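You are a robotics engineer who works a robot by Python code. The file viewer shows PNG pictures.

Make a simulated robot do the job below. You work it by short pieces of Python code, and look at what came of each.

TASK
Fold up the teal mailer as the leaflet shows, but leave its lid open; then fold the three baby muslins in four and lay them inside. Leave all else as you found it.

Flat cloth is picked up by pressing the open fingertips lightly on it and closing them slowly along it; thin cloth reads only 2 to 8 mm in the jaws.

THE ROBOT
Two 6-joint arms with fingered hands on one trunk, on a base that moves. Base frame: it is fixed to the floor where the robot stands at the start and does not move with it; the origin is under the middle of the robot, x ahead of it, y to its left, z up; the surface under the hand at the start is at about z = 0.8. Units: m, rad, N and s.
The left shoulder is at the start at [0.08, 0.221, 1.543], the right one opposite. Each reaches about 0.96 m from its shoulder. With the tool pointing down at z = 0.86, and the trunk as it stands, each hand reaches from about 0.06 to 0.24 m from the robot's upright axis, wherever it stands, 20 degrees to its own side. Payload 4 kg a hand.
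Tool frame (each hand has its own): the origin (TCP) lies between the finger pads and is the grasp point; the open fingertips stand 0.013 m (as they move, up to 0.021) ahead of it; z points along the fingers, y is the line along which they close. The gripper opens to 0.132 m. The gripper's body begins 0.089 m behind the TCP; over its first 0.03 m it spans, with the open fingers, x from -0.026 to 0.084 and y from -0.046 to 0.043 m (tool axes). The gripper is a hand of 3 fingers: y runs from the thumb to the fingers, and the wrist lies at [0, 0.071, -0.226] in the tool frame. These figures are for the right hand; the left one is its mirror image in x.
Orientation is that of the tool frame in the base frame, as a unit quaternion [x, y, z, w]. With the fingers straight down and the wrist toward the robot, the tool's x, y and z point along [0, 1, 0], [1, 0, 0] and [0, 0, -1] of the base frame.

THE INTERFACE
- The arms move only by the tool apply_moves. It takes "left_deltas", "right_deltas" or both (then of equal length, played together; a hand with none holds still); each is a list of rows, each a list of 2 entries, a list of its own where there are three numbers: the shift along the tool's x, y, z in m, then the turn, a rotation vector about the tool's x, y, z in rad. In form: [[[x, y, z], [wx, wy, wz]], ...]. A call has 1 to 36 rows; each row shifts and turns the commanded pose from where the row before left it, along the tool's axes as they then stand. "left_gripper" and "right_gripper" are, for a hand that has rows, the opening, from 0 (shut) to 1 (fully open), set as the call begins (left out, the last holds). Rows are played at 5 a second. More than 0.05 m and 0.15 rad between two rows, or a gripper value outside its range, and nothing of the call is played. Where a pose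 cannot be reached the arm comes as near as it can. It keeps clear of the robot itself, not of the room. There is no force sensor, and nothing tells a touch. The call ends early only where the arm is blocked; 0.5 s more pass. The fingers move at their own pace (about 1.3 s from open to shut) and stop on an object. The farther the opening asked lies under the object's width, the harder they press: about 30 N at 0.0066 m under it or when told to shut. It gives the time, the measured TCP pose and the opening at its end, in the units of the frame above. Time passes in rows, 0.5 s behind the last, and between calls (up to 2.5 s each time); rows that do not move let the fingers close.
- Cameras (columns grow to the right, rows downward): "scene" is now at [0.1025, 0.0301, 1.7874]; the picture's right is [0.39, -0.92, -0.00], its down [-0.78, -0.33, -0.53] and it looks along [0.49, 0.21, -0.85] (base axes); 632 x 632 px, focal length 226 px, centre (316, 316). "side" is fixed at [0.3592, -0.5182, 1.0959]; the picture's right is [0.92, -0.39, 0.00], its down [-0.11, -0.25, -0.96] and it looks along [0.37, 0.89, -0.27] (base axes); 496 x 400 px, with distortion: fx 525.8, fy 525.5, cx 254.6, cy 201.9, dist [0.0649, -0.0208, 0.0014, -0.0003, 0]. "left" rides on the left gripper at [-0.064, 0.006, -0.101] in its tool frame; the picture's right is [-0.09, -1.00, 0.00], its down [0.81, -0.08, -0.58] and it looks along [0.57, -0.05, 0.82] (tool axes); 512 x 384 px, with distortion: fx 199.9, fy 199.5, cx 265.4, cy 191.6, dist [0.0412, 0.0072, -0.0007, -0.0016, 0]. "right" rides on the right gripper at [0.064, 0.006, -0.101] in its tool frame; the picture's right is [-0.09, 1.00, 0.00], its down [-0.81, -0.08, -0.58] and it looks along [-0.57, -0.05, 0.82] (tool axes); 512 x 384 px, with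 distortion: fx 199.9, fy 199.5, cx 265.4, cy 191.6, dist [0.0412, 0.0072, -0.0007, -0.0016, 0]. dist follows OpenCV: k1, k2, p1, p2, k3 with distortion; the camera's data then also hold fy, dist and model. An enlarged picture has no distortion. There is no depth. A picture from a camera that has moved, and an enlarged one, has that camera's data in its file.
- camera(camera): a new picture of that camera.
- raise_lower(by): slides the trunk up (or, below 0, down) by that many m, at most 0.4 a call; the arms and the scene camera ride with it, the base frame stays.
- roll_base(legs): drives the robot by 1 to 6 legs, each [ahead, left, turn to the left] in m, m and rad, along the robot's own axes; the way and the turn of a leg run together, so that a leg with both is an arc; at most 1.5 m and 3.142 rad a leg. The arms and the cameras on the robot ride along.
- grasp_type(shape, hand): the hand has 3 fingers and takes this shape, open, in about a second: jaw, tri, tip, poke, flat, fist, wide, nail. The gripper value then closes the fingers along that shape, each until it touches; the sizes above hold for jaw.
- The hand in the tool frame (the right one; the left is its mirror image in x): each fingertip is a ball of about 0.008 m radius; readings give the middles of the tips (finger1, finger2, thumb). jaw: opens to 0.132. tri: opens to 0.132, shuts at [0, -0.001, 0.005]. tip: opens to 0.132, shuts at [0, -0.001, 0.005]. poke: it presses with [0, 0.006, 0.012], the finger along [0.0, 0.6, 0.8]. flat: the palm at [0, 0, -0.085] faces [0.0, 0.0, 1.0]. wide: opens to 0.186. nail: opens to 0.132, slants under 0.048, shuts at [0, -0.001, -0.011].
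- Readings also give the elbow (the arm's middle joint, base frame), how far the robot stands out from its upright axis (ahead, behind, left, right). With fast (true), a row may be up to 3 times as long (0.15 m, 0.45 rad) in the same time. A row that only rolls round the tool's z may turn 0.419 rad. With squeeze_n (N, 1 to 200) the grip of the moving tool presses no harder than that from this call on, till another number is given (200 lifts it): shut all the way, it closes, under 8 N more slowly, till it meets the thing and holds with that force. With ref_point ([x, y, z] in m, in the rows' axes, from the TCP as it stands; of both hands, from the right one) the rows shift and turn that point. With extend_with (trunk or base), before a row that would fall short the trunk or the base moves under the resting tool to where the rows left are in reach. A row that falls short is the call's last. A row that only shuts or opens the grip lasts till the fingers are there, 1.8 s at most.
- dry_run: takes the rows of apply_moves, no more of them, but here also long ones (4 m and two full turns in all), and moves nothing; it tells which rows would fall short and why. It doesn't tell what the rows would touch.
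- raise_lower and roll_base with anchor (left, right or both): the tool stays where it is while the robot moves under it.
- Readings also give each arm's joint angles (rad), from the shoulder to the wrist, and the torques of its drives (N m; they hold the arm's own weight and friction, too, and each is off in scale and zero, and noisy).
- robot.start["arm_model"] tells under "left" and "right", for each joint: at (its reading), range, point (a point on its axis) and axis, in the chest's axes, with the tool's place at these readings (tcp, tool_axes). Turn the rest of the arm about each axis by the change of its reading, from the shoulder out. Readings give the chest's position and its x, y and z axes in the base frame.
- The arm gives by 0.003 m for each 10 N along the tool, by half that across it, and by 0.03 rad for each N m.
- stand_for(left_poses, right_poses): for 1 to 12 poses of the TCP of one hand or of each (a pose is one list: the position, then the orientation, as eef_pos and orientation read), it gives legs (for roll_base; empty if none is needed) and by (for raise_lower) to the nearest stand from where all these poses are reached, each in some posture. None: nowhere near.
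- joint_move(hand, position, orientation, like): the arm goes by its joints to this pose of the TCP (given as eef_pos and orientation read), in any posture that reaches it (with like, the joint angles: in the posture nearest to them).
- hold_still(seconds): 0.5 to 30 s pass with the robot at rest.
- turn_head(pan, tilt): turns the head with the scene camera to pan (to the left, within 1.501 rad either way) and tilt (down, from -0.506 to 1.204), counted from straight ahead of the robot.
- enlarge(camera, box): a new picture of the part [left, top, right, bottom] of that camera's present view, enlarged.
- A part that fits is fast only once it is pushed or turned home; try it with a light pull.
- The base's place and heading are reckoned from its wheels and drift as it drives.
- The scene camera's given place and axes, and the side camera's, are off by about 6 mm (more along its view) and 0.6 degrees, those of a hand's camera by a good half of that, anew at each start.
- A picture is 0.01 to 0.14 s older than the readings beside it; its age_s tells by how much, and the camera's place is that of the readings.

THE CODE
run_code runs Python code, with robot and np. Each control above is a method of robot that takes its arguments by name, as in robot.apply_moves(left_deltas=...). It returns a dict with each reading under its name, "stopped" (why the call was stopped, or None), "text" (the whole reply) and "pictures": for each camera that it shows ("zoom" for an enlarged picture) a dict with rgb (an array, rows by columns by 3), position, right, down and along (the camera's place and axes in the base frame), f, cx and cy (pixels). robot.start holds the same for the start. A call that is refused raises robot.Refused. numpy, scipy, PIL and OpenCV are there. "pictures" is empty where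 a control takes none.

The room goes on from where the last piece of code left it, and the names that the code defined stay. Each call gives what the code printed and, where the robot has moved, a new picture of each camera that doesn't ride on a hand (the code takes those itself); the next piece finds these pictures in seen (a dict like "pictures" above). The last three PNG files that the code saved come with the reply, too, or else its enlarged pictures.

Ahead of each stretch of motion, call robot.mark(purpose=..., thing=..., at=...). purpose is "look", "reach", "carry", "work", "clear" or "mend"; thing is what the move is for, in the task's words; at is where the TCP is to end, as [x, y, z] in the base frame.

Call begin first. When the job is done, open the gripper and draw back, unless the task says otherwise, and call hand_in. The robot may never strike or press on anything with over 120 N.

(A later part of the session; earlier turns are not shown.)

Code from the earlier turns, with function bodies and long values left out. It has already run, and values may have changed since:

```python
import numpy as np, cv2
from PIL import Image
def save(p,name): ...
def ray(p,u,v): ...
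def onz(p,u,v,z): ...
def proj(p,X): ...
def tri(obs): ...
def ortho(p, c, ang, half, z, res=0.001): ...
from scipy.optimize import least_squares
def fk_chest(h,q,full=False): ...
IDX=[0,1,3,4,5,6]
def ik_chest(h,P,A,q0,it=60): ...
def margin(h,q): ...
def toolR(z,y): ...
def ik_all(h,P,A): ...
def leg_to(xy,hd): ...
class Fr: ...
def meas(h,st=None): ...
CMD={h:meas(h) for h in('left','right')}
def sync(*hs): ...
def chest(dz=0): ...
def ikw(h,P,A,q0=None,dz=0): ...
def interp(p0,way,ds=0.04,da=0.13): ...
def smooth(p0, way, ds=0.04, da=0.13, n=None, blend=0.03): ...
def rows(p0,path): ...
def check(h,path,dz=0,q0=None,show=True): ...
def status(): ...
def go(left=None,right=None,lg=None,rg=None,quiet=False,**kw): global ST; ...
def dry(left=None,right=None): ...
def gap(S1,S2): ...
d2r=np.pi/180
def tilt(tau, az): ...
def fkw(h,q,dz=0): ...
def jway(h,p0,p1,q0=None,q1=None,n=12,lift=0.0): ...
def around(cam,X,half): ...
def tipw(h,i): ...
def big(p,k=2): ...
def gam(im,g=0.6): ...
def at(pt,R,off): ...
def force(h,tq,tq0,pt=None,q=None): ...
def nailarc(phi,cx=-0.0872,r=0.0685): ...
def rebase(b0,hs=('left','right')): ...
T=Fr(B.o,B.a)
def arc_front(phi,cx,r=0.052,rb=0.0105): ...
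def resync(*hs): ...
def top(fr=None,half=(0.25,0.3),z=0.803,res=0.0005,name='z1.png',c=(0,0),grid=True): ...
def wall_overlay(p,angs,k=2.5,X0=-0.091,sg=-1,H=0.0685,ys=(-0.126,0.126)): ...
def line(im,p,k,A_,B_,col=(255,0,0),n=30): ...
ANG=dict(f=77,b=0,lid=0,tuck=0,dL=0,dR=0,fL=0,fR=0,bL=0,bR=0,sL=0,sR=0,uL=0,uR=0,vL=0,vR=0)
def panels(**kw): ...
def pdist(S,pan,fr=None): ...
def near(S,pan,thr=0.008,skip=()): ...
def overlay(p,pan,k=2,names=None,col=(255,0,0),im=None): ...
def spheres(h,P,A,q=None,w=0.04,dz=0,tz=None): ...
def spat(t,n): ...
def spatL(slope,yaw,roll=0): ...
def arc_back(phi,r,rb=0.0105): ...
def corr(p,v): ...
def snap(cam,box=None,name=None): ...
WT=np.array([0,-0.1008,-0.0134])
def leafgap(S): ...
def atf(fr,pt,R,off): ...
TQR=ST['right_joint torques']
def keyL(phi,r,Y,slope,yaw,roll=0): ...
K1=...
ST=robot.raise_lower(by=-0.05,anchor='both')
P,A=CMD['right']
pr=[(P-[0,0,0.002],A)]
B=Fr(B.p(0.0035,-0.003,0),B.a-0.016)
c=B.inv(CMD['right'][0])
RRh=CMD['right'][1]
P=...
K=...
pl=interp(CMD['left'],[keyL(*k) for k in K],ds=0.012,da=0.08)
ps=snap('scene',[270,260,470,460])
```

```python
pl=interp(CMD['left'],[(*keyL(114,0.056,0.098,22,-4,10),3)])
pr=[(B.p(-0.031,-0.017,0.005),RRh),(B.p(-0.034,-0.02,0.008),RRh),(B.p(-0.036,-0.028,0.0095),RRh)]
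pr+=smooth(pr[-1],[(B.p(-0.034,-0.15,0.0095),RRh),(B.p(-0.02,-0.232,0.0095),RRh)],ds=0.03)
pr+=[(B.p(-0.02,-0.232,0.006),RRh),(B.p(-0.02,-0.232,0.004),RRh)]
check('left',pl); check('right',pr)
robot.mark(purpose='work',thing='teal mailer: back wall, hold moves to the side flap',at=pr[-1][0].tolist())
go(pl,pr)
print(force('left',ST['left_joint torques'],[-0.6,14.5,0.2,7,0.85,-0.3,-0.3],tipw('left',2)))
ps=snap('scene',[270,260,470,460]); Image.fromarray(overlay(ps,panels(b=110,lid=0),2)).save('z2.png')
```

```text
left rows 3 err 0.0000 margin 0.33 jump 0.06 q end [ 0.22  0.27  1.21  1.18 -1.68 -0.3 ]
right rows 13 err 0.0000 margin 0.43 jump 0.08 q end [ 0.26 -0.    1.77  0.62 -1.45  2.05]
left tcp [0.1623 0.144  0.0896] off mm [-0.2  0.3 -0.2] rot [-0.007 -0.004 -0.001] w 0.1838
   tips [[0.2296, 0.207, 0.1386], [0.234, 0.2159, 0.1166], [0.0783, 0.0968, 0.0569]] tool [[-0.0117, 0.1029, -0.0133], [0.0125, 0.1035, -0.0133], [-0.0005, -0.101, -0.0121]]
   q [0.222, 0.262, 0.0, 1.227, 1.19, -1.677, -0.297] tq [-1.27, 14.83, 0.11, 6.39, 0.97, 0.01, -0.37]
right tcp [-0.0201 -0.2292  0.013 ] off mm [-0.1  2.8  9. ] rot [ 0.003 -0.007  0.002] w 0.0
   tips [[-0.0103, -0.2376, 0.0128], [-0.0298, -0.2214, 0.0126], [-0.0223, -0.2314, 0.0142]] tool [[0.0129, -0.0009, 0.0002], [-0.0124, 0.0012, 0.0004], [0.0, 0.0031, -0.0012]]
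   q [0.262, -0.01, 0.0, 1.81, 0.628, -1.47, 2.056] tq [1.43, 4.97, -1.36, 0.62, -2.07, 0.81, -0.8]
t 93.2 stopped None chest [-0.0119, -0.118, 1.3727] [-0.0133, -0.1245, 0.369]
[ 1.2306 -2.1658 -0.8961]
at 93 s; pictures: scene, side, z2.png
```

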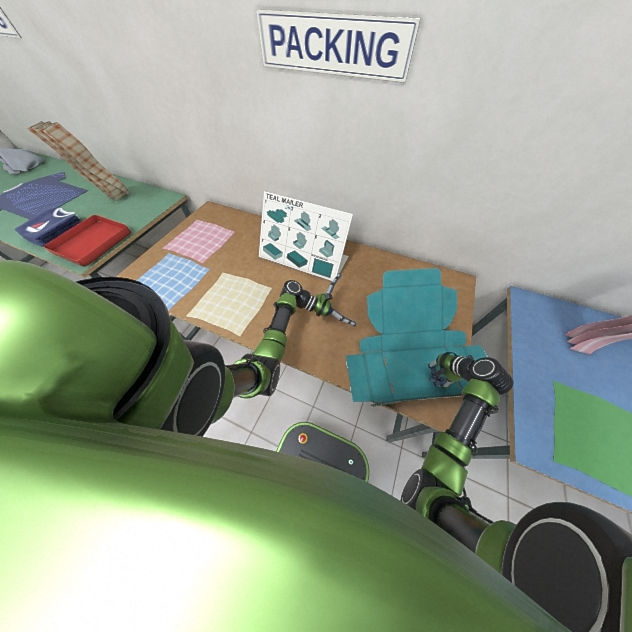

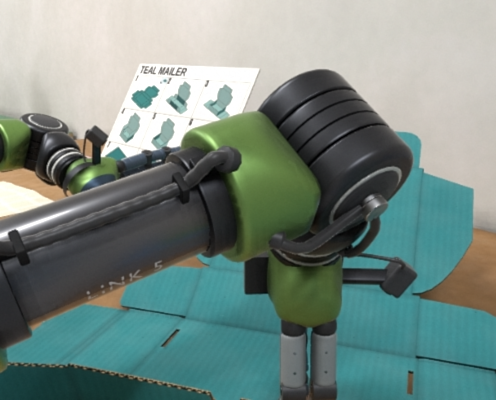

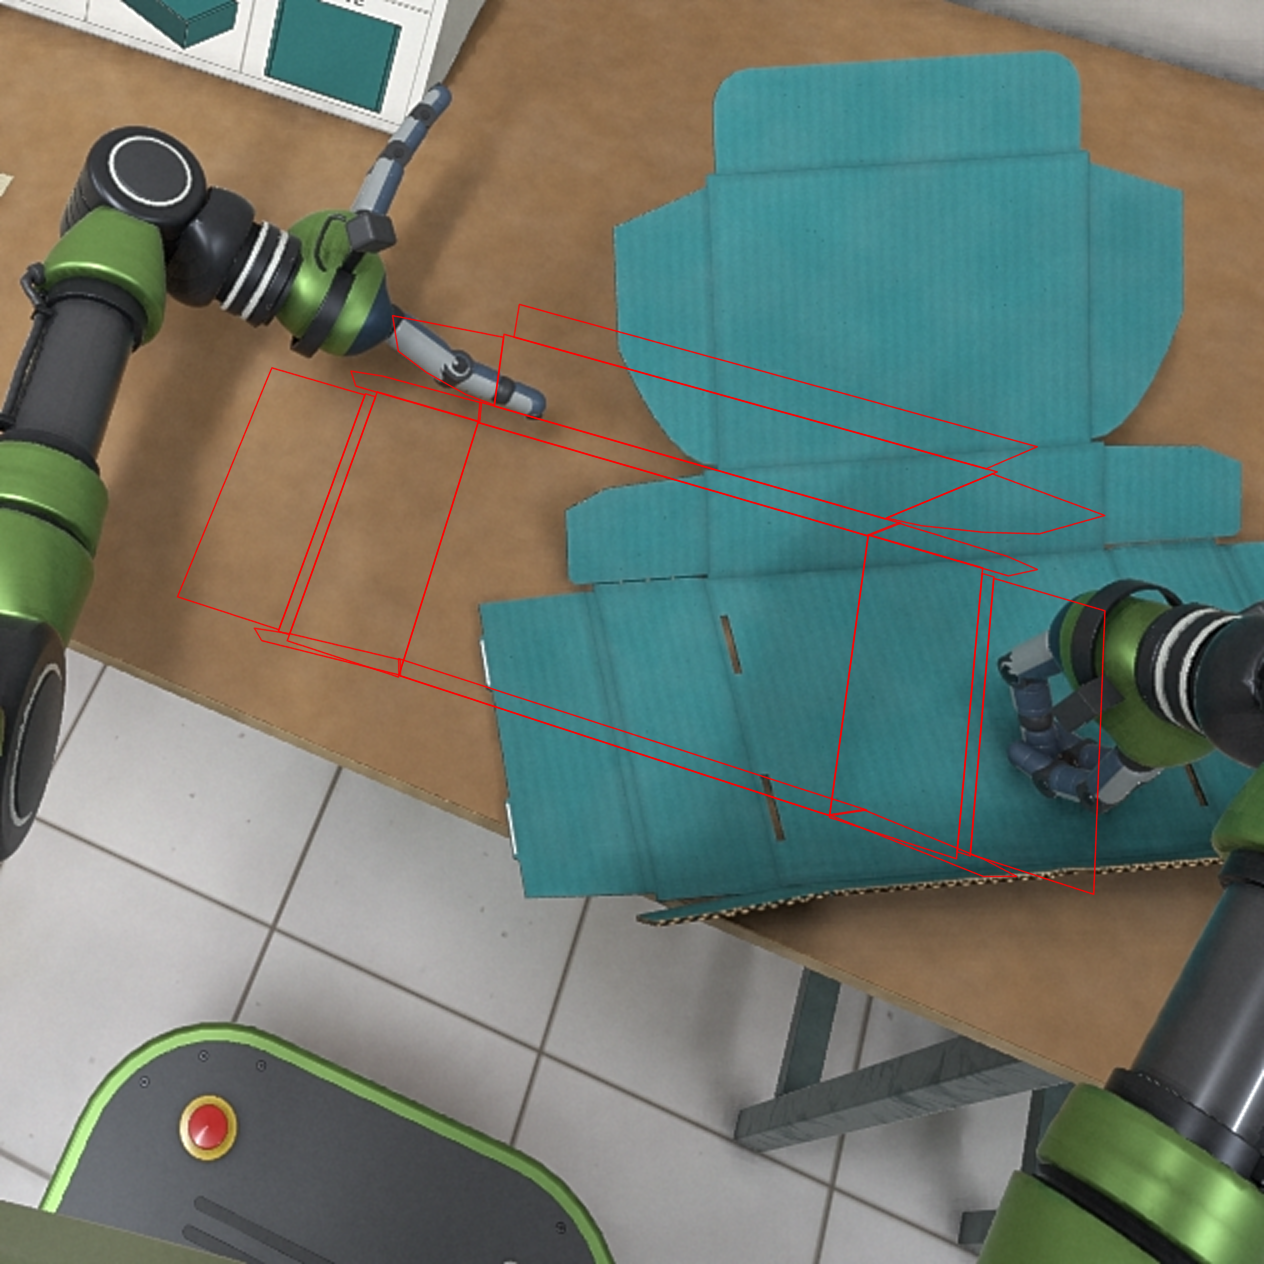

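```python
def fitbox(obs,fr=None):
    # obs: (picture, box point, pixel)
    fr=fr or B
    def res(v):
        F=Fr(fr.p(v[0],v[1],0),fr.a+v[2]); return np.concatenate([proj(p,F.p(x))-u for p,x,u in obs])
    f=least_squares(res,np.zeros(3)); v=f.x; print('shift',v.round(4),'res',f.fun.round(1))
    return Fr(fr.p(v[0],v[1],0),fr.a+v[2])
k=2
B=fitbox([(ps,(0.0485,0.121,0.003),np.array([731,644])/k),(ps,(-0.0485,0.121,0.003),np.array([773,807])/k),(ps,(0.087,0.268,0.003),np.array([481,604])/k),(ps,(-0.087,0.268,0.003),np.array([526,896])/k),(ps,(0.091,-0.126,0.003),np.array([1106,549])/k)])
print(T.inv(B.o),(B.a-T.a)/d2r,B.inv(meas('right')[0]))
ps=snap('scene',[310,250,520,460]); 
for b in (42,):
    Image.fromarray(overlay(ps,panels(b=b,lid=-2),2)).save('z2.png')
Image.fromarray(overlay(snap('left'),panels(b=42,lid=-2),2)).save('z1.png')
```

```text
shift [-0.005  -0.1881  0.4063] res [ 0.5 -0.5  0.3 -0.1 -1.1 -1.8 -0.1  1.8  0.4  0. ]
[-0.1763 -0.2173  0.    ] 27.25943828935079 [-0.0301 -0.0318  0.013 ]
at 93 s; pictures: z2.png, z1.png
```

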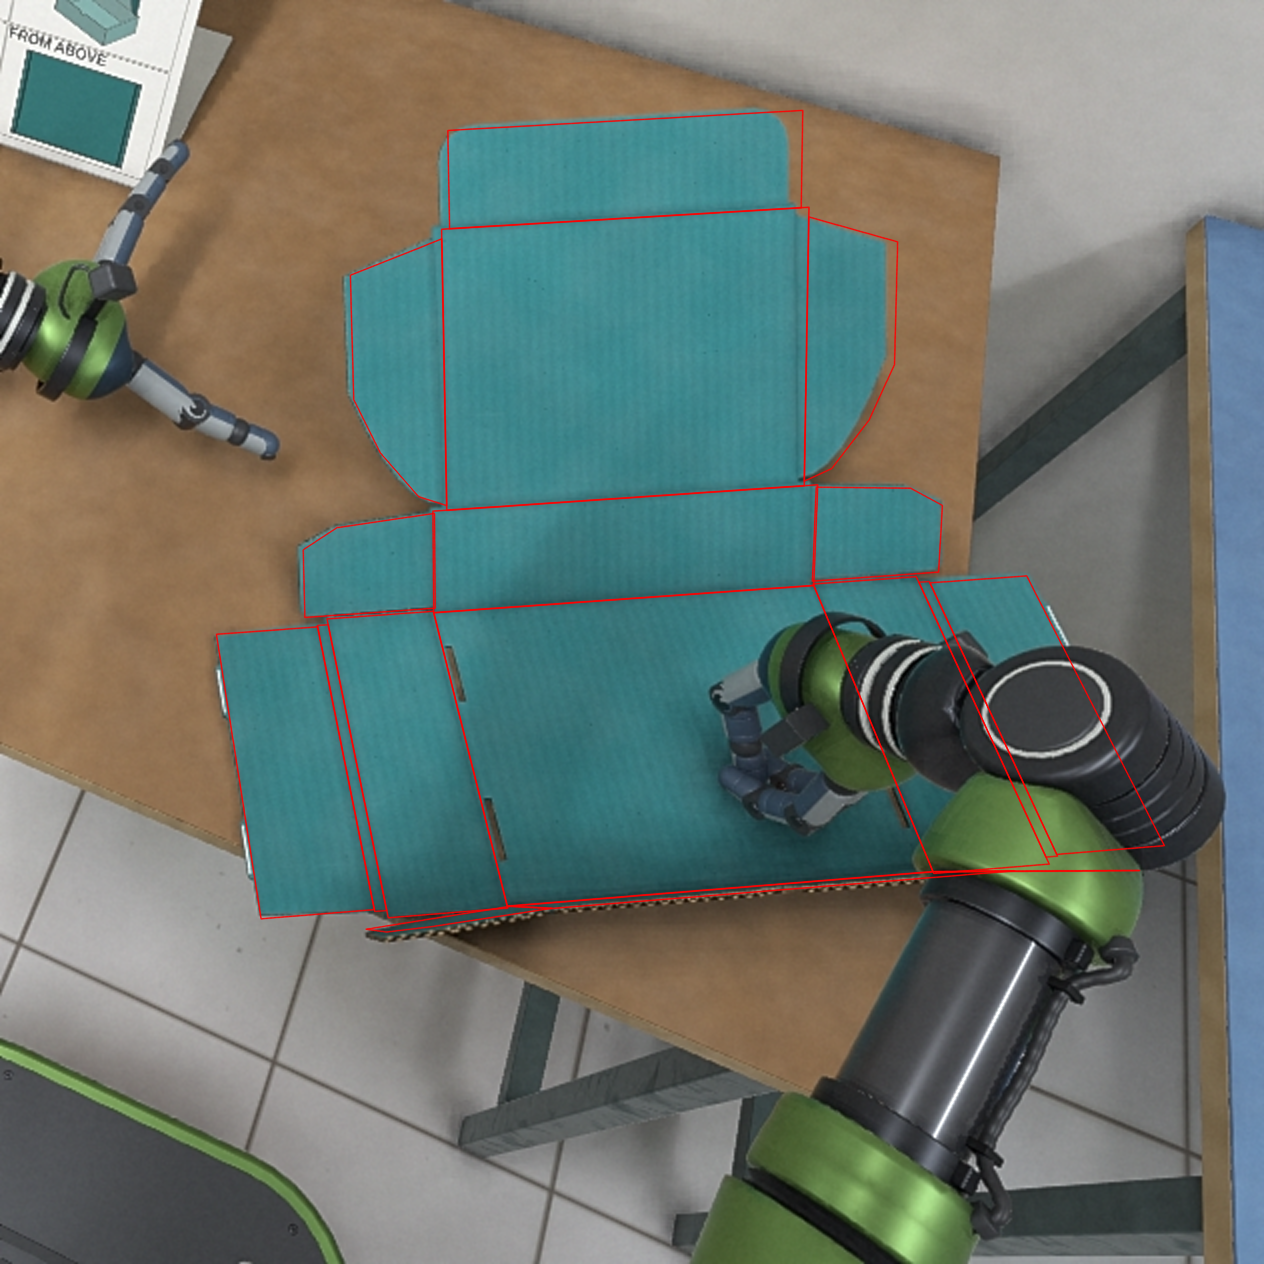

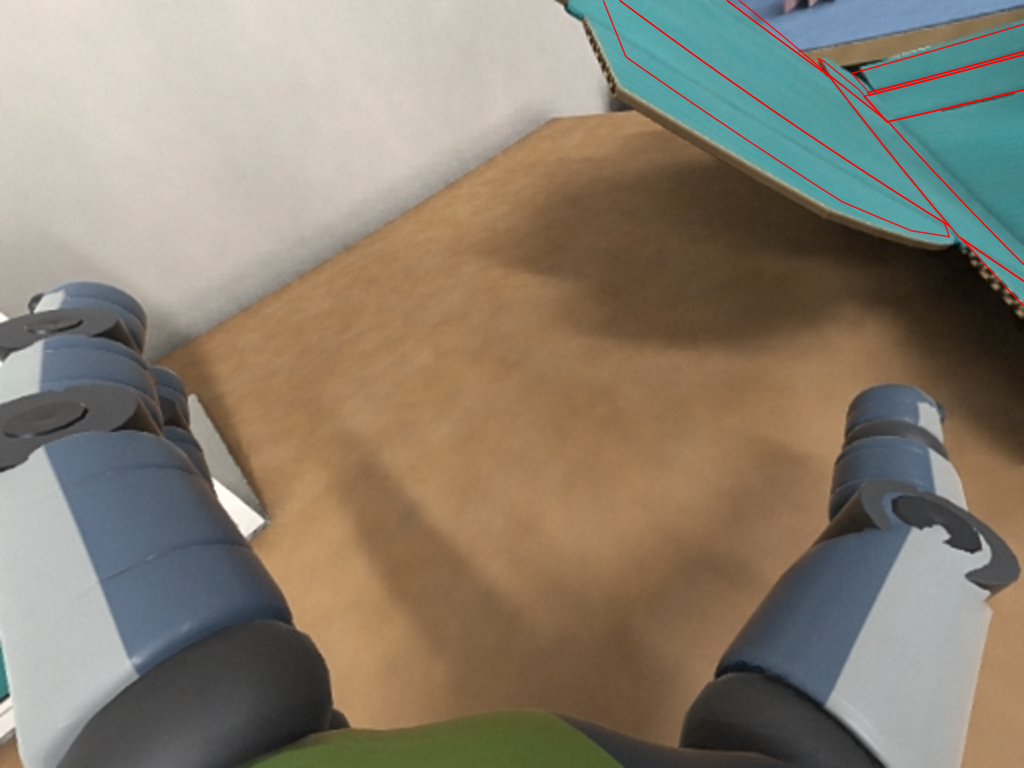

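```python
ANG.update(b=38,lid=-2)
B0=B; sh=T.R@np.array([-0.004,0.187,0]); B=Fr(B0.o+sh,B0.a)
P,A=CMD['right']; pr=[(P+[0,0,0.002],A)]; pr+=smooth(pr[0],[(P+sh+[0,0,0.002],A)],ds=0.025); qr=check('right',pr)
tg=at([0.182,0.135,0.02],spatL(17,0,5),WT)
pl=smooth(CMD['left'],[tg],ds=0.025,da=0.1); ql=check('left',pl)
for i,a in enumerate(pr):
    j=min(i,len(pl)-1); F=Fr(B0.o+(a[0]-pr[0][0]),B0.a); S=spheres('left',*pl[j],ql[j],0.186)
    r=pdist(S,panels(),F); kk=min(r,key=lambda k:r[k][0]); print(i,kk,np.round(r[kk],3),round(leafgap(S),3),round(float((S[:,2]-S[:,3]).min()-0.8),3))
RRf=tilt(0,180); hold=(B.p(0,-0.243,0.008),RRf); q,e=ikw('right',*hold,qr[-1]); print(q[IDX].round(2),e)
S=spheres('right',hold[0]+[0,0,0.008],RRf,q,0.132); print([(b,near(S,panels(b=b),0.03,skip=('vR','uR','sR'))) for b in (38,70,90,110,125,140)])
```

```text
right rows 10 err 0.0000 margin 0.52 jump 0.06 q end [-0.24 -0.02  1.79  0.41 -1.21  2.49]
left rows 7 err 0.0000 margin 0.35 jump 0.05 q end [ 0.42  0.14  1.22  1.31 -1.39 -0.27]
0 dL [0.06 0.  ] 0.112 0.045
1 dL [0.064 0.   ] 0.113 0.039
2 dL [0.06 0.  ] 0.114 0.032
3 dL [0.057 0.   ] 0.115 0.026
4 dL [0.056 0.   ] 0.117 0.02
5 dL [0.057 0.   ] 0.119 0.014
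6 dL [0.052 0.   ] 0.121 0.011
7 dL [0.04 1.  ] 0.121 0.011
8 bL [0.026 5.   ] 0.121 0.011
9 bL [0.021 5.   ] 0.121 0.011
[ 0.13  0.25  1.46  0.41 -1.15  2.48] 6.7456506936669654e-09
[(38, 'fR:22(#20) bR:29(#0) table:3(#0)'), (70, 'fR:22(#20) bR:28(#0) table:3(#0)'), (90, 'fR:22(#20) bR:27(#0) table:3(#0)'), (110, 'fR:22(#20) bR:23(#3) table:3(#0)'), (125, 'fR:22(#20) bR:22(#3) dR:19(#38) table:3(#0)'), (140, 'fR:22(#20) bR:23(#1) tuck:22(#41) table:3(#0)')]
at 93 s; pictures: none, as the robot has not moved
```

```python
robot.mark(purpose='mend',thing='teal mailer: slide it back to the middle',at=pr[-1][0].tolist())
go(pl,pr)
ps=snap('scene',[270,250,470,450]); Image.fromarray(overlay(ps,panels(),2)).save('z2.png')
```

```text
left tcp [0.2634 0.1908 0.0432] off mm [-0.4  0.3 -0.9] rot [-0.005 -0.    -0.001] w 0.1838
   tips [[0.3274, 0.2632, 0.0828], [0.3298, 0.2705, 0.0599], [0.1823, 0.1341, 0.0196]] tool [[-0.0117, 0.1029, -0.0133], [0.0125, 0.1035, -0.0133], [-0.0005, -0.101, -0.0121]]
   q [0.429, 0.131, 0.0, 1.227, 1.312, -1.4, -0.278] tq [-0.28, 12.42, 0.42, 6.48, 0.87, -0.27, -0.39]
right tcp [-0.0306 -0.0368  0.013 ] off mm [ 0.5 -2.4  7. ] rot [-0.005 -0.008 -0.   ] w 0.0
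   tips [[-0.0249, -0.0484, 0.0129], [-0.0363, -0.0257, 0.0125], [-0.0335, -0.0379, 0.0142]] tool [[0.0129, -0.0009, 0.0002], [-0.0124, 0.0012, 0.0004], [0.0, 0.0031, -0.0012]]
   q [-0.241, -0.028, 0.0, 1.831, 0.407, -1.225, 2.491] tq [-3.23, 4.26, -1.53, 1.43, 1.24, 0.04, 0.33]
t 96.4 stopped None chest [-0.0104, -0.1198, 1.3727] [-0.0132, -0.1245, 0.369]
at 96 s; pictures: scene, side, z2.png
```

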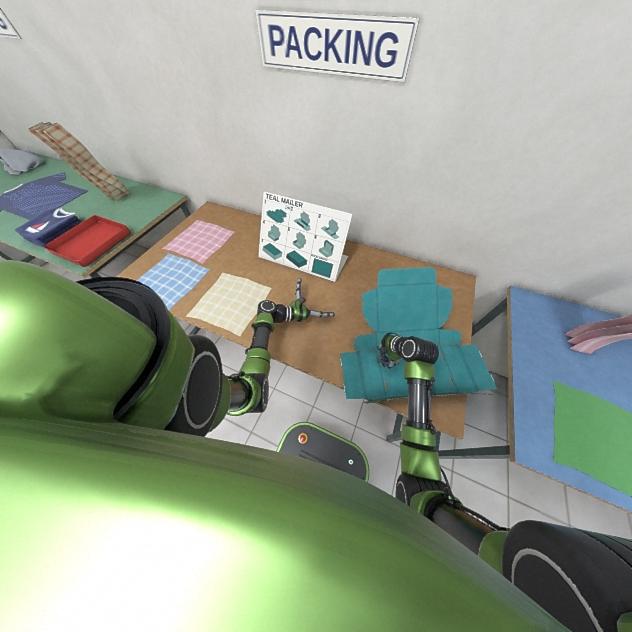

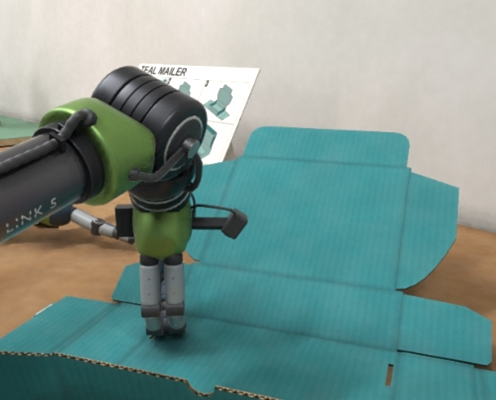

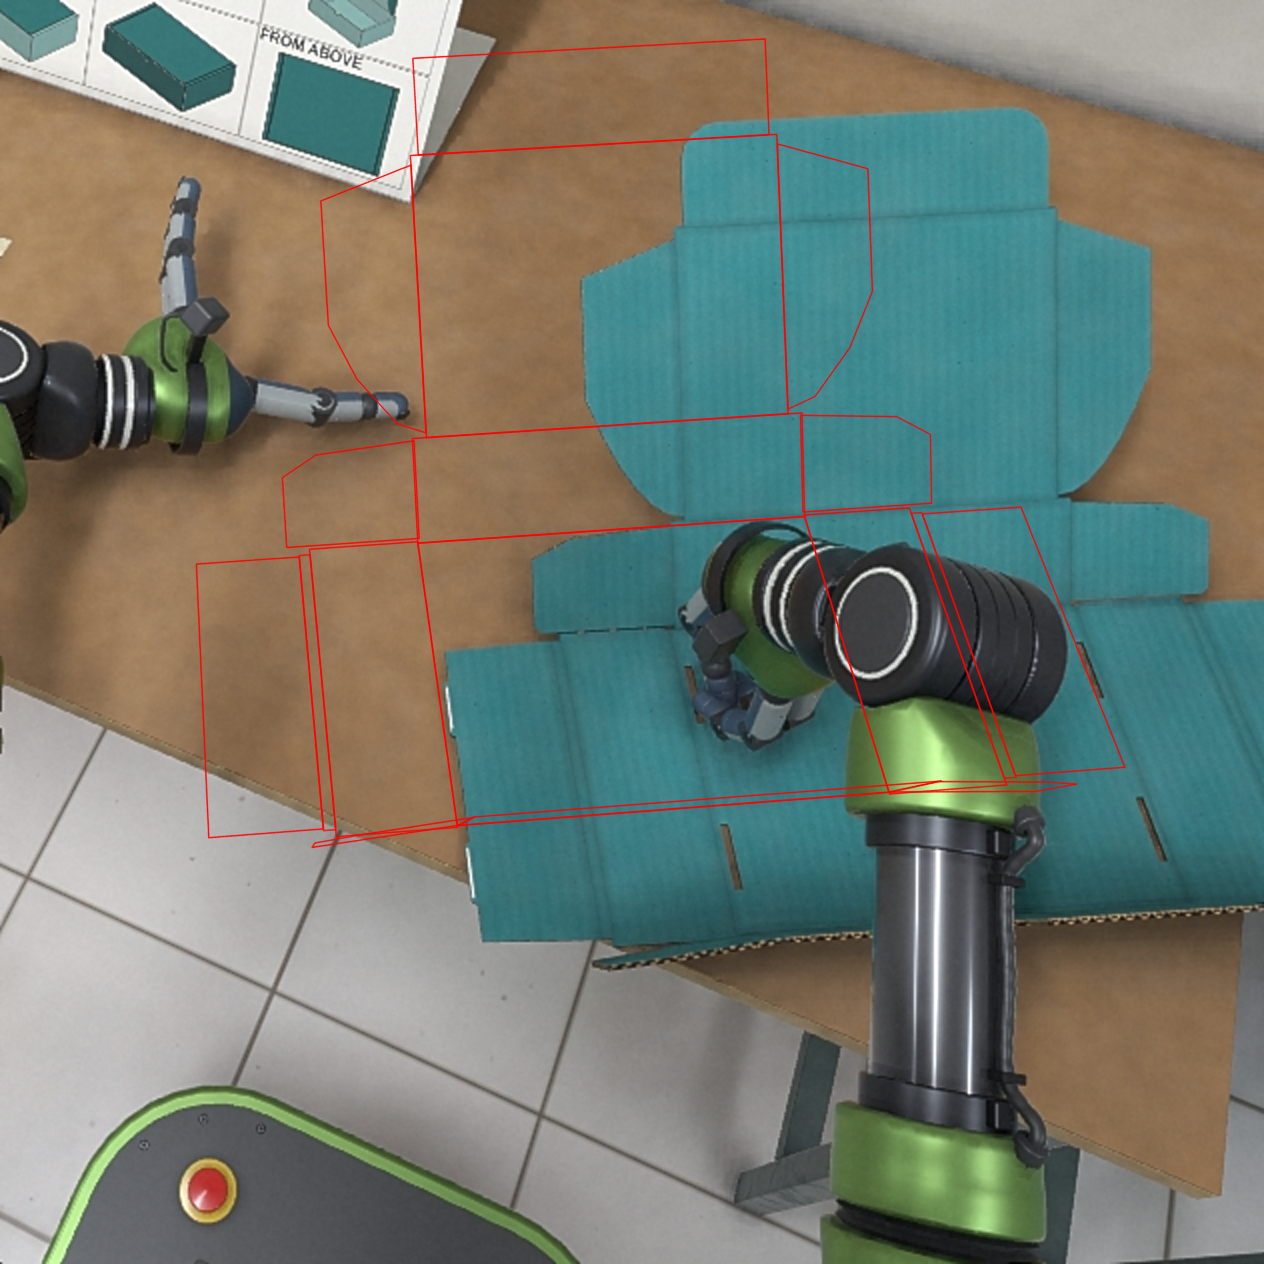

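```python
Bt=B; k=2
B=fitbox([(ps,(-0.0485,0.121,0.003),np.array([732,857])/k),(ps,(-0.0485,-0.121,0.003),np.array([1152,828])/k),(ps,(0.0485,-0.121,0.003),np.array([1090,670])/k),(ps,(0.087,0.268,0.003),np.array([446,652])/k),(ps,(-0.087,0.268,0.003),np.array([483,941])/k)],B0)
print(T.inv(B.o),(B.a-T.a)/d2r,B.inv(meas('right')[0]))
P,A=CMD['right']; c=B.inv(P)
pr=[(P+[0,0,0.009],A),(P+[0,0,0.02],A)]
pr+=smooth(pr[-1],[(B.p(0.004,0.03,0.032),A),(B.p(0.004,0.03,0.022),A)],n=6,blend=0.008)
qr=check('right',pr); print([near(spheres('right',*a,q,min(0.132,0.02*i+0.02)),panels(),0.012,skip=('base','sL')) for i,(a,q) in enumerate(zip(pr,qr))])
robot.mark(purpose='mend',thing='teal mailer: slide it back to the middle',at=pr[-1][0].tolist())
go(None,pr,rg=1.0); TQR=ST['right_joint torques']
```

```text
shift [ 0.0076  0.0193 -0.0134] res [ 0.4 -0.5  0.1  0.4  0.2 -0.3 -0.7 -1.8  0.1  1.6]
[-0.1784 -0.1967  0.    ] 26.493434786044062 [0.0424 0.1125 0.013 ]
right rows 8 err 0.0000 margin 0.49 jump 0.05 q end [ 0.01 -0.03  1.86  0.52 -1.36  2.29]
[' table:2(#0)', '', '', '', '', '', '', ' table:9(#0)']
left tcp [0.3341 0.3441 0.043 ] off mm [ 0.4  0.4 -1.1] rot [-0.006  0.001 -0.003] w 0.1838
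   tips [[0.3972, 0.4173, 0.0825], [0.3996, 0.4246, 0.0595], [0.2536, 0.2865, 0.0195]] tool [[-0.0117, 0.1029, -0.0133], [0.0125, 0.1035, -0.0133], [-0.0005, -0.101, -0.0121]]
   q [0.429, 0.129, 0.0, 1.23, 1.312, -1.401, -0.276] tq [-0.87, 12.17, 0.38, 6.61, 0.92, -0.09, -0.35]
right tcp [0.0037 0.0304 0.0229] off mm [-0.3  0.4  0.9] rot [ 0.001 -0.002  0.002] w 0.1318
   tips [[-0.0607, -0.0095, 0.0174], [-0.0697, 0.0125, 0.0182], [0.0725, 0.0591, 0.0197]] tool [[0.0117, 0.0749, 0.0053], [-0.012, 0.0746, 0.0046], [0.0002, -0.0745, 0.0033]]
   q [0.01, -0.044, 0.0, 1.88, 0.529, -1.368, 2.283] tq [-0.75, 9.73, -1.25, 6.88, 0.25, 0.49, -0.14]
t 98.4 stopped None chest [-0.009, -0.1186, 1.3726] [-0.0132, -0.1245, 0.369]
at 98 s; pictures: scene, side
```

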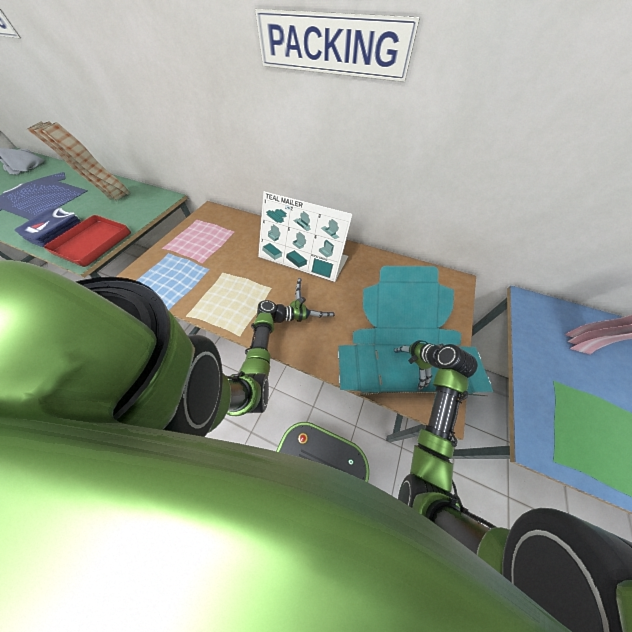

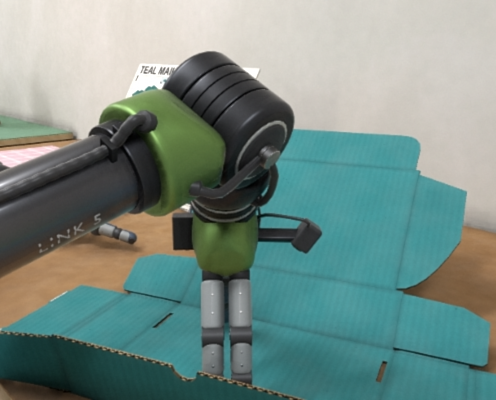

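```python
P,A=CMD['right']; go(None,interp(CMD['right'],[(P-[0,0,0.014],A,3)]))
print(force('right',ST['right_joint torques'],TQR))
top(half=(0.2,0.33));
```

```text
left tcp [0.3337 0.3445 0.0431] off mm [-0.   0.9 -1. ] rot [-0.006  0.001 -0.003] w 0.1838
   tips [[0.3968, 0.4177, 0.0826], [0.3992, 0.4251, 0.0596], [0.2532, 0.2869, 0.0196]] tool [[-0.0117, 0.1029, -0.0133], [0.0125, 0.1035, -0.0133], [-0.0005, -0.101, -0.0121]]
   q [0.429, 0.131, 0.0, 1.225, 1.312, -1.4, -0.278] tq [-1.04, 12.58, 0.25, 6.48, 0.87, -0.09, -0.33]
right tcp [0.0044 0.0303 0.014 ] off mm [0.4 0.3 6. ] rot [-0.002 -0.004 -0.   ] w 0.1318
   tips [[-0.0609, -0.0104, 0.0097], [-0.0693, 0.0124, 0.0094], [0.0732, 0.0589, 0.0109]] tool [[0.0123, 0.076, 0.0041], [-0.012, 0.0749, 0.0044], [0.0002, -0.0745, 0.0033]]
   q [0.009, -0.044, 0.0, 1.85, 0.529, -1.344, 2.269] tq [-0.15, 4.34, -1.32, 2.76, -0.37, 0.38, -0.32]
t 99.5 stopped None chest [-0.0108, -0.1188, 1.3728] [-0.0133, -0.1245, 0.369]
[  0.9655  -1.0458 -12.0946]
at 100 s; pictures: scene, side, z1.png
```

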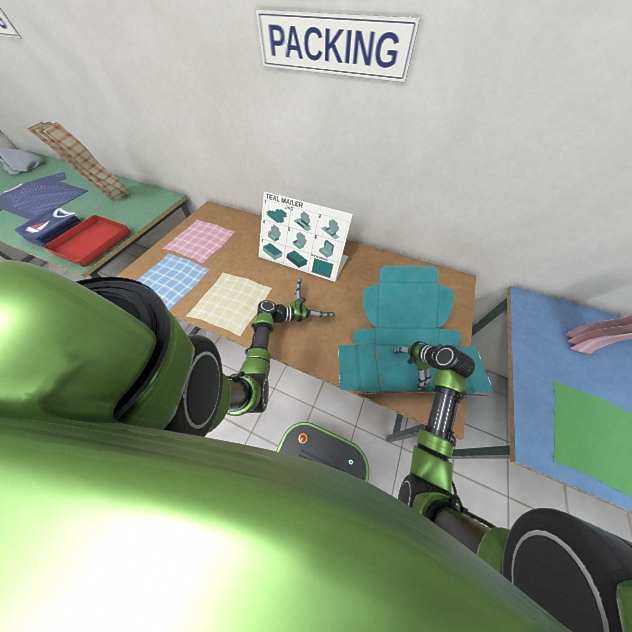

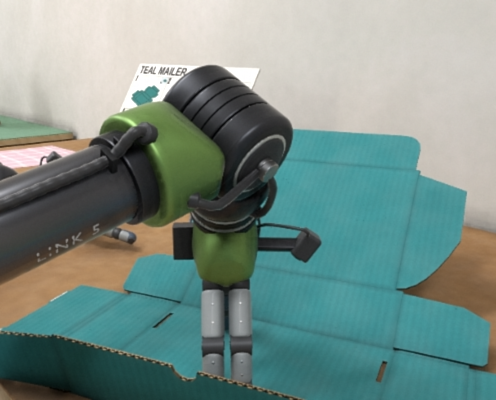

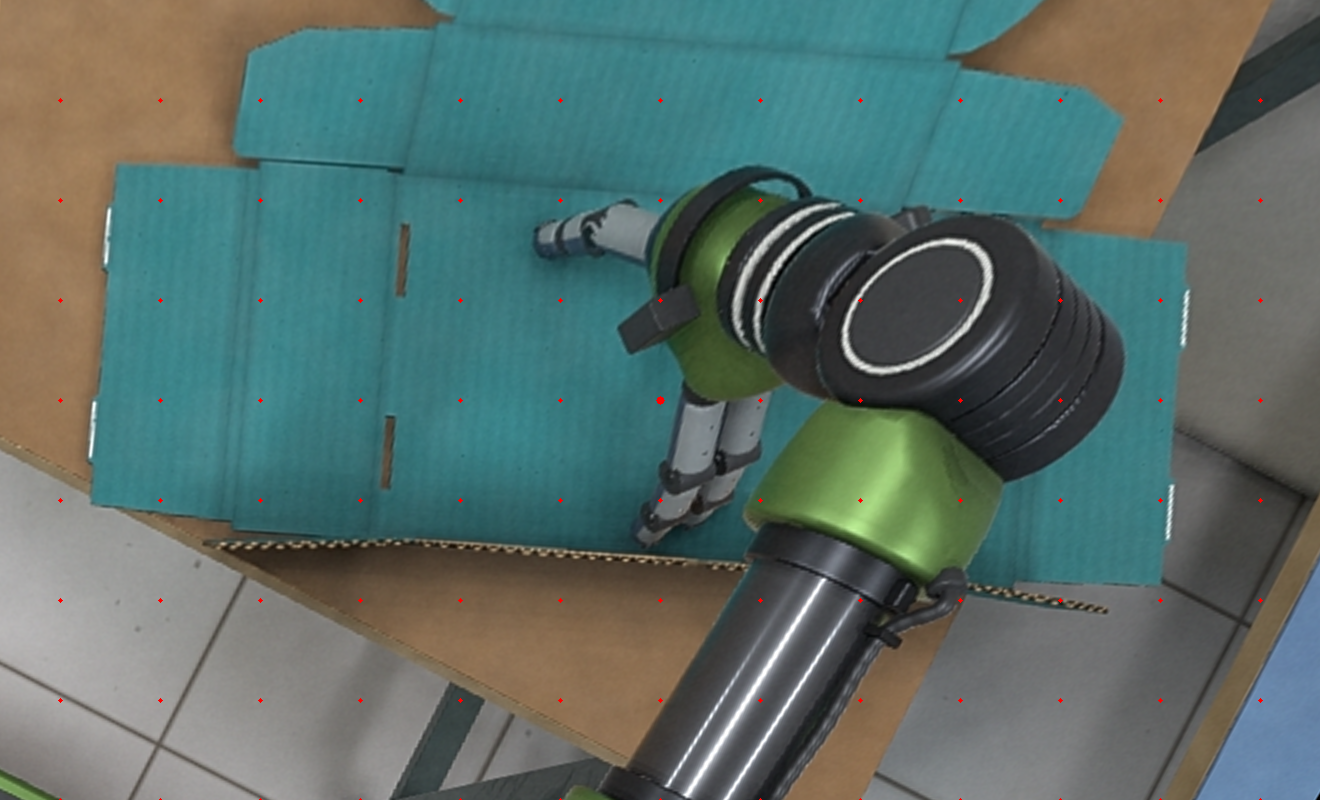

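```python
def fromortho(pairs,half,res=0.0005,c=(0,0),bias=0.001):
    A_=np.array([x for x,_ in pairs],float); W=np.array([[half[0]+c[0]-v*res-bias,half[1]+c[1]-u*res] for _,(u,v) in pairs])
    a,w=A_-A_.mean(0),W-W.mean(0); th=np.arctan2((a[:,0]*w[:,1]-a[:,1]*w[:,0]).sum(),(a*w).sum())
    Rm=np.array([[np.cos(th),-np.sin(th)],[np.sin(th),np.cos(th)]]); o=W.mean(0)-Rm@A_.mean(0)
    F=Fr(B.p(o[0],o[1],0),B.a+th); print('shift',o.round(4),round(th,4),'res',np.abs(A_@Rm.T+o-W).max().round(4),'T',T.inv(F.o).round(3),round((F.a-T.a)/d2r,1)); return F
B=fromortho([((0.086,0.268),(118,165)),((-0.086,0.268),(91,504)),((0.086,-0.268),(1187,243)),((-0.086,-0.268),(1161,584))],(0.2,0.33))
sh=T.p(-0.185,-0.012,0)-B.o; print(sh@T.R)
P,A=CMD['right']; pr=smooth(CMD['right'],[(P+sh*1.02,A)],ds=0.025); check('right',pr)
B=Fr(B.o+sh,B.a); print(near(spheres('left',*meas('left'),None,0.186),panels(),0.03))
robot.mark(purpose='mend',thing='teal mailer: slide it back to the middle',at=pr[-1][0].tolist())
go(None,pr)
top(half=(0.25,0.33),c=(0.05,0));
```

```text
shift [0.012  0.0104] -0.0741 res 0.0011 T [-0.172 -0.182  0.   ] 22.2
[-0.0127  0.17    0.    ]
right rows 8 err 0.0000 margin 0.31 jump 0.07 q end [-0.45  0.03  1.75  0.29 -1.14  2.69]
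b:22(#1) bL:2(#5) lid:26(#0) dL:19(#2) table:11(#0)
left tcp [0.2434 0.1944 0.0432] off mm [-0.2  0.4 -0.9] rot [-0.006  0.001 -0.003] w 0.1838
   tips [[0.3009, 0.2721, 0.0827], [0.3027, 0.2796, 0.0597], [0.1674, 0.131, 0.0197]] tool [[-0.0117, 0.1029, -0.0133], [0.0125, 0.1035, -0.0133], [-0.0005, -0.101, -0.0121]]
   q [0.429, 0.131, 0.0, 1.227, 1.312, -1.4, -0.278] tq [-0.76, 12.31, 0.0, 7.4, 0.93, -0.16, -0.34]
right tcp [-0.0075  0.0211  0.0141] off mm [ 0.9 -1.2  6.1] rot [-0.006 -0.002  0.002] w 0.1311
   tips [[-0.0689, -0.0239, 0.009], [-0.0801, -0.0022, 0.0093], [0.0604, 0.0557, 0.0099]] tool [[0.012, 0.0752, 0.0052], [-0.0124, 0.0753, 0.0048], [0.0001, -0.0762, 0.0041]]
   q [-0.454, 0.026, 0.0, 1.777, 0.279, -1.161, 2.7] tq [-2.78, 6.39, -1.31, 1.87, 1.02, 0.26, 0.35]
t 101.8 stopped None chest [-0.0102, -0.1195, 1.3726] [-0.0133, -0.1245, 0.369]
at 102 s; pictures: scene, side, z1.png
```

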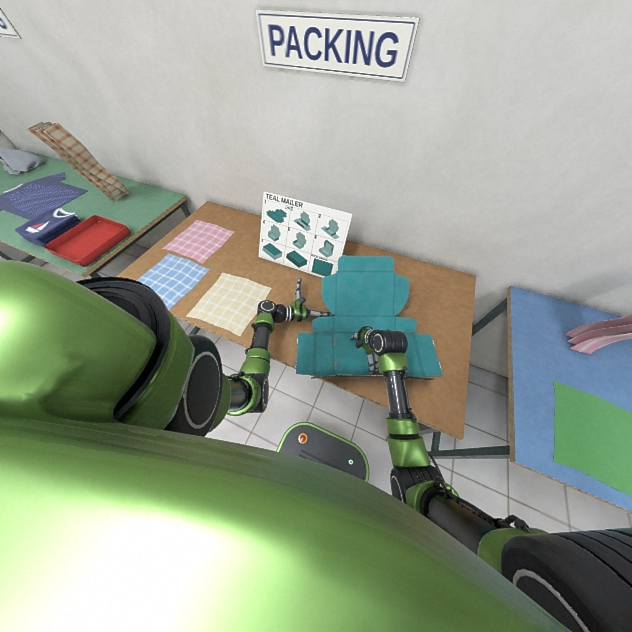

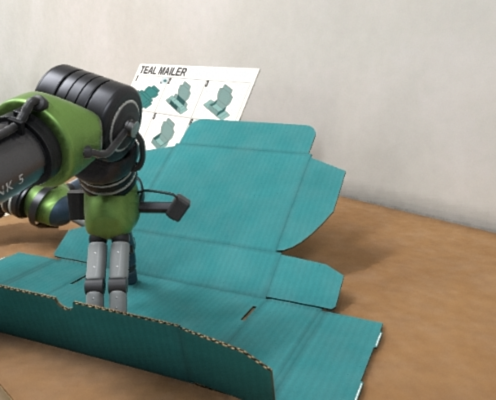

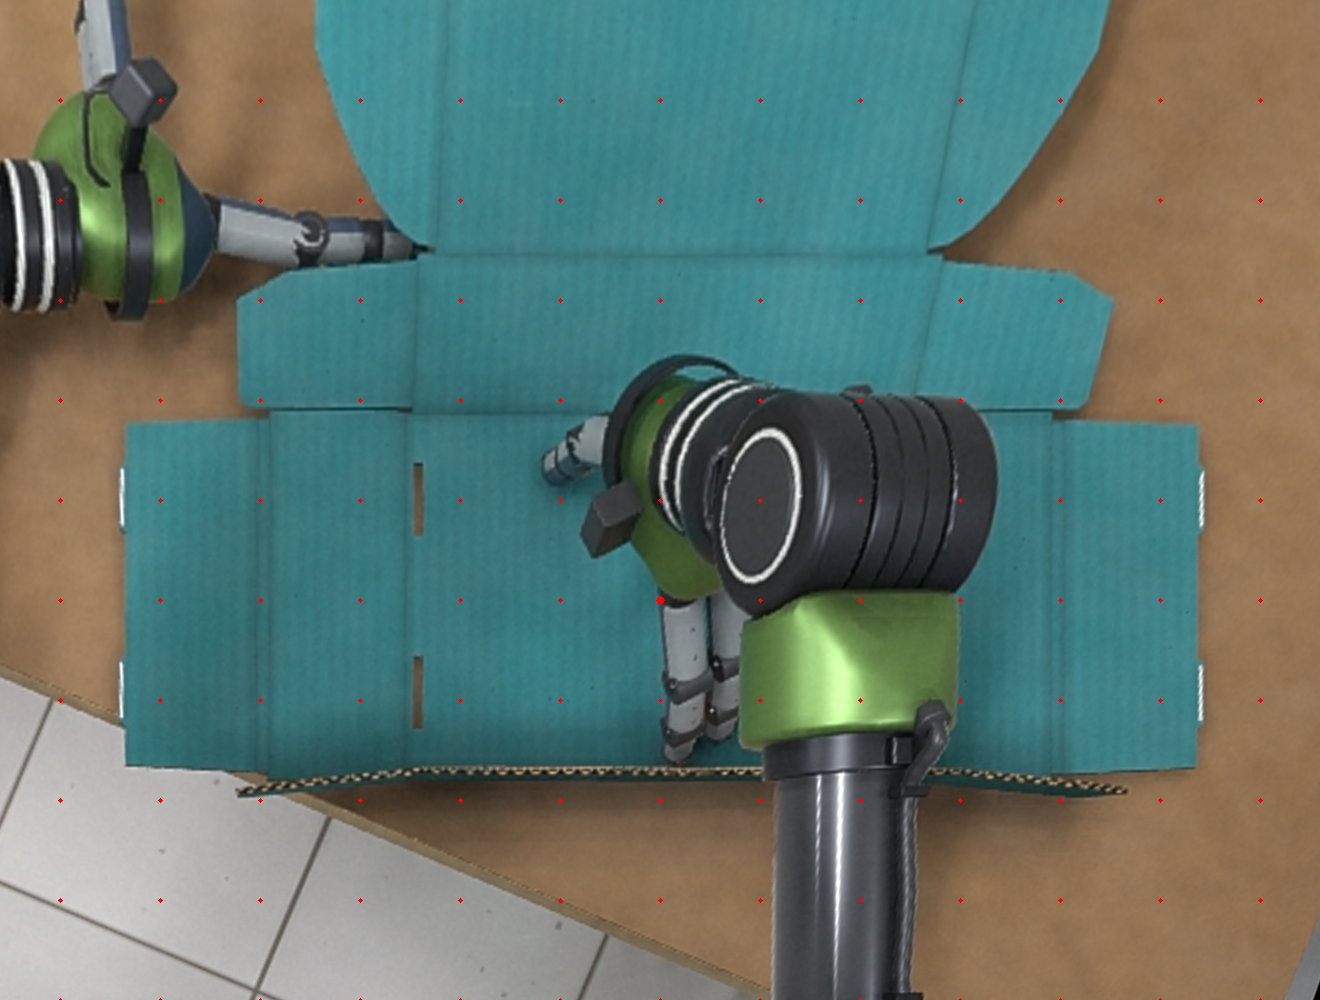

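```python
B=fromortho([((0.086,0.268),(126,423)),((-0.086,0.268),(126,766)),((0.086,-0.268),(1198,425)),((-0.086,-0.268),(1196,767))],(0.25,0.33),c=(0.05,0))
RRf=tilt(0,180); P,A=CMD['right']; c=B.inv(P)
pr=[(P+[0,0,0.011],A)]; pr+=smooth(pr[0],[(B.p(0.003,0.01,0.035),A),(B.p(0.001,-0.235,0.035),RRf),(B.p(0.001,-0.242,0.02),RRf)],blend=0.012)
pr+=interp(pr[-1],[(B.p(0.001,-0.242,0.004),RRf,3)]); qr=check('right',pr)
print([near(spheres('right',*a,q,0.132),panels(),0.01,skip=('base','sR','uR','vR')) for a,q in zip(pr,qr)])
pl=[CMD['left']]*(len(pr)-6)+smooth(CMD['left'],[keyL(33,0.079,0.108,11,-3,5)],n=6); check('left',pl)
robot.mark(purpose='reach',thing='teal mailer: hold the side flap',at=pr[-1][0].tolist())
go(pl,pr)
K=[(44,0.078,0.104,9,-3,8),(56,0.076,0.10,9,-4,12),(68,0.073,0.098,10,-5,15),(80,0.070,0.097,14,-6,18),(92,0.066,0.096,18,-6,18),(104,0.062,0.095,21,-5,14),(115,0.059,0.095,22,-4,9),(125,0.057,0.095,23,-2,4),(134,0.056,0.095,24,0,0)]
pl=interp(CMD['left'],[keyL(*k) for k in K],ds=0.016,da=0.1); ql=check('left',pl)
Image.fromarray(overlay(snap('side'),panels(),2)).save('z1.png')
```

```text
shift [ 0.0014 -0.0007] -0.0015 res 0.0006 T [-0.183 -0.012  0.   ] 22.2
right rows 13 err 0.0000 margin 0.30 jump 0.08 q end [ 0.1   0.18  1.56  0.34 -1.12  2.6 ]
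['f:2(#20) table:6(#0)', '', '', '', '', '', '', '', '', ' table:7(#0)', ' table:1(#0)', ' table:-4(#0)', ' table:-9(#0)']
left rows 13 err 0.0000 margin 0.50 jump 0.04 q end [ 0.39  0.26  1.01  1.4  -1.5  -0.38]
left tcp [0.2469 0.1622 0.0528] off mm [-0.8  0.8 -0.5] rot [-0.005 -0.002  0.001] w 0.1835
   tips [[0.3147, 0.2351, 0.0843], [0.3172, 0.2399, 0.0607], [0.1627, 0.1093, 0.0352]] tool [[-0.0117, 0.1029, -0.0133], [0.0125, 0.1035, -0.0133], [0.0003, -0.1, -0.0136]]
   q [0.393, 0.248, 0.0, 1.035, 1.398, -1.504, -0.374] tq [-0.83, 14.4, 0.35, 6.53, 1.02, -0.39, -0.4]
right tcp [ 0.002  -0.2416  0.0142] off mm [ 1.   0.4 10.2] rot [-0.009  0.001  0.002] w 0.1321
   tips [[-0.0731, -0.2539, 0.0091], [-0.0733, -0.2295, 0.0093], [0.0772, -0.2414, 0.0101]] tool [[0.012, 0.0752, 0.0052], [-0.0124, 0.0753, 0.0048], [-0.0001, -0.0752, 0.0041]]
   q [0.096, 0.171, 0.0, 1.599, 0.332, -1.15, 2.609] tq [-1.05, 5.68, -1.34, -0.15, -0.17, -0.07, -0.14]
t 105.9 stopped None chest [-0.0114, -0.1186, 1.3727] [-0.0133, -0.1245, 0.369]
left rows 13 err 0.0000 margin 0.45 jump 0.12 q end [ 0.29 -0.12  1.69  1.15 -1.42  0.04]
at 106 s; pictures: scene, side, z1.png
```

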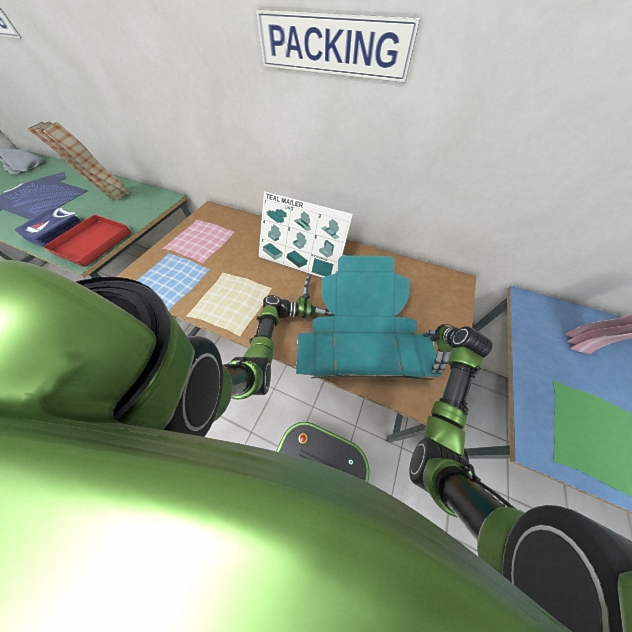

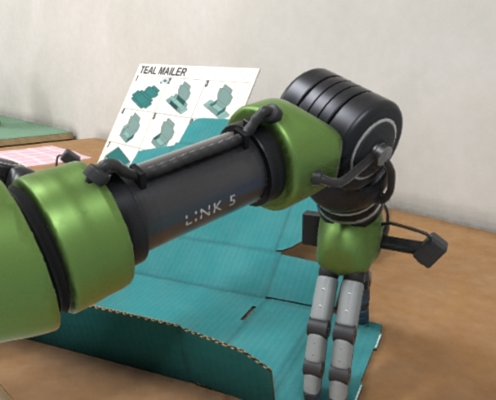

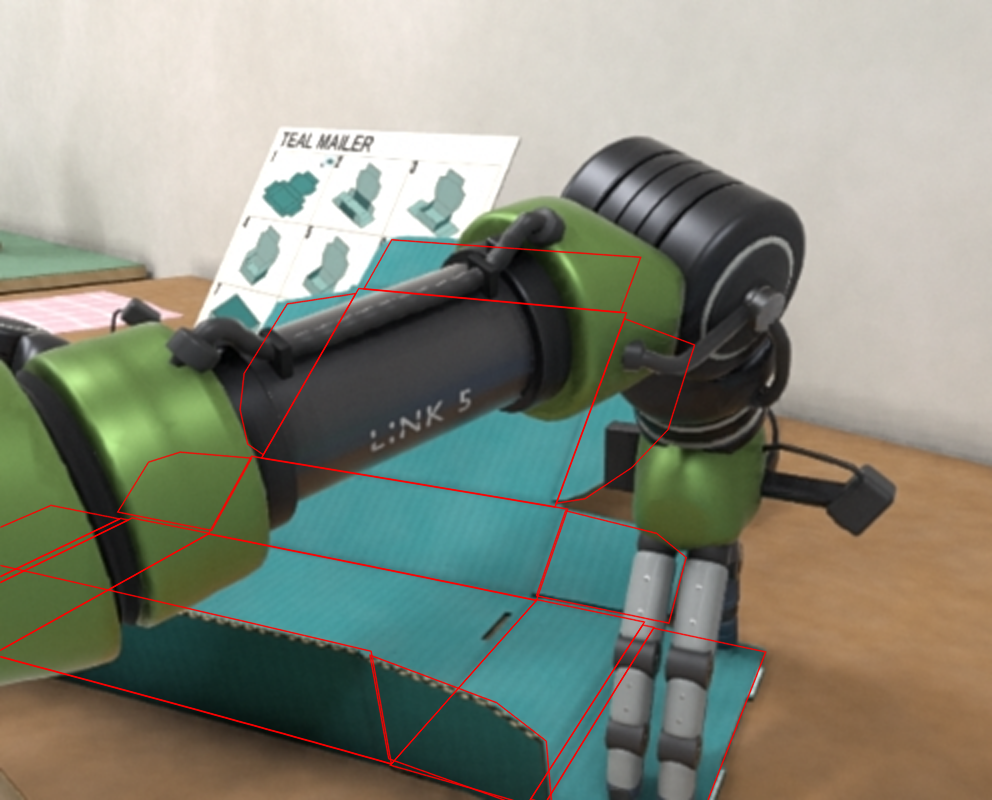

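```python
S=spheres('right',*meas('right'),ST['right_joint angles'],0.132); print([(b,near(S,panels(b=b,lid=3),0.03,skip=('vR','uR','sR','fR'))) for b in (110,125,135,142)])
robot.mark(purpose='work',thing='teal mailer: back wall',at=pl[-1][0].tolist())
pl=interp(CMD['left'],[keyL(*k) for k in K[:5]],ds=0.016,da=0.1)
go(pl,None)
ps=snap('scene',[270,250,470,450]); Image.fromarray(overlay(ps,panels(b=90),2)).save('z2.png')
```

```text
[(110, 'bR:20(#4) table:1(#20)'), (125, 'bR:20(#3) dR:16(#38) table:1(#20)'), (135, 'bR:21(#2) dR:28(#38) table:1(#20)'), (142, 'bR:21(#1) table:1(#20)')]
left tcp [0.1831 0.1384 0.107 ] off mm [ 0.   0.6 -0.3] rot [-0.004 -0.001  0.006] w 0.186
   tips [[0.249, 0.2004, 0.1591], [0.2566, 0.2071, 0.1372], [0.0944, 0.097, 0.0655]] tool [[-0.0117, 0.1029, -0.0133], [0.0125, 0.1035, -0.0133], [0.0007, -0.1049, -0.0172]]
   q [0.344, 0.051, 0.0, 1.47, 1.279, -1.543, -0.337] tq [-1.77, 9.09, -0.01, 7.0, 1.04, -0.71, -0.34]
right tcp [ 0.002  -0.2416  0.0143] off mm [ 1.   0.4 10.3] rot [-0.008  0.003  0.009] w 0.1321
   tips [[-0.0722, -0.2549, 0.0092], [-0.0728, -0.2302, 0.01], [0.078, -0.2415, 0.0109]] tool [[0.0126, 0.0743, 0.0054], [-0.0121, 0.0747, 0.0044], [0.0005, -0.076, 0.0032]]
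   q [0.096, 0.173, 0.0, 1.597, 0.333, -1.154, 2.606] tq [-0.86, 5.63, -1.19, 0.11, 0.09, 0.43, -0.04]
t 108.4 stopped None chest [-0.0115, -0.1186, 1.3727] [-0.0133, -0.1245, 0.369]
at 108 s; pictures: scene, side, z2.png
```

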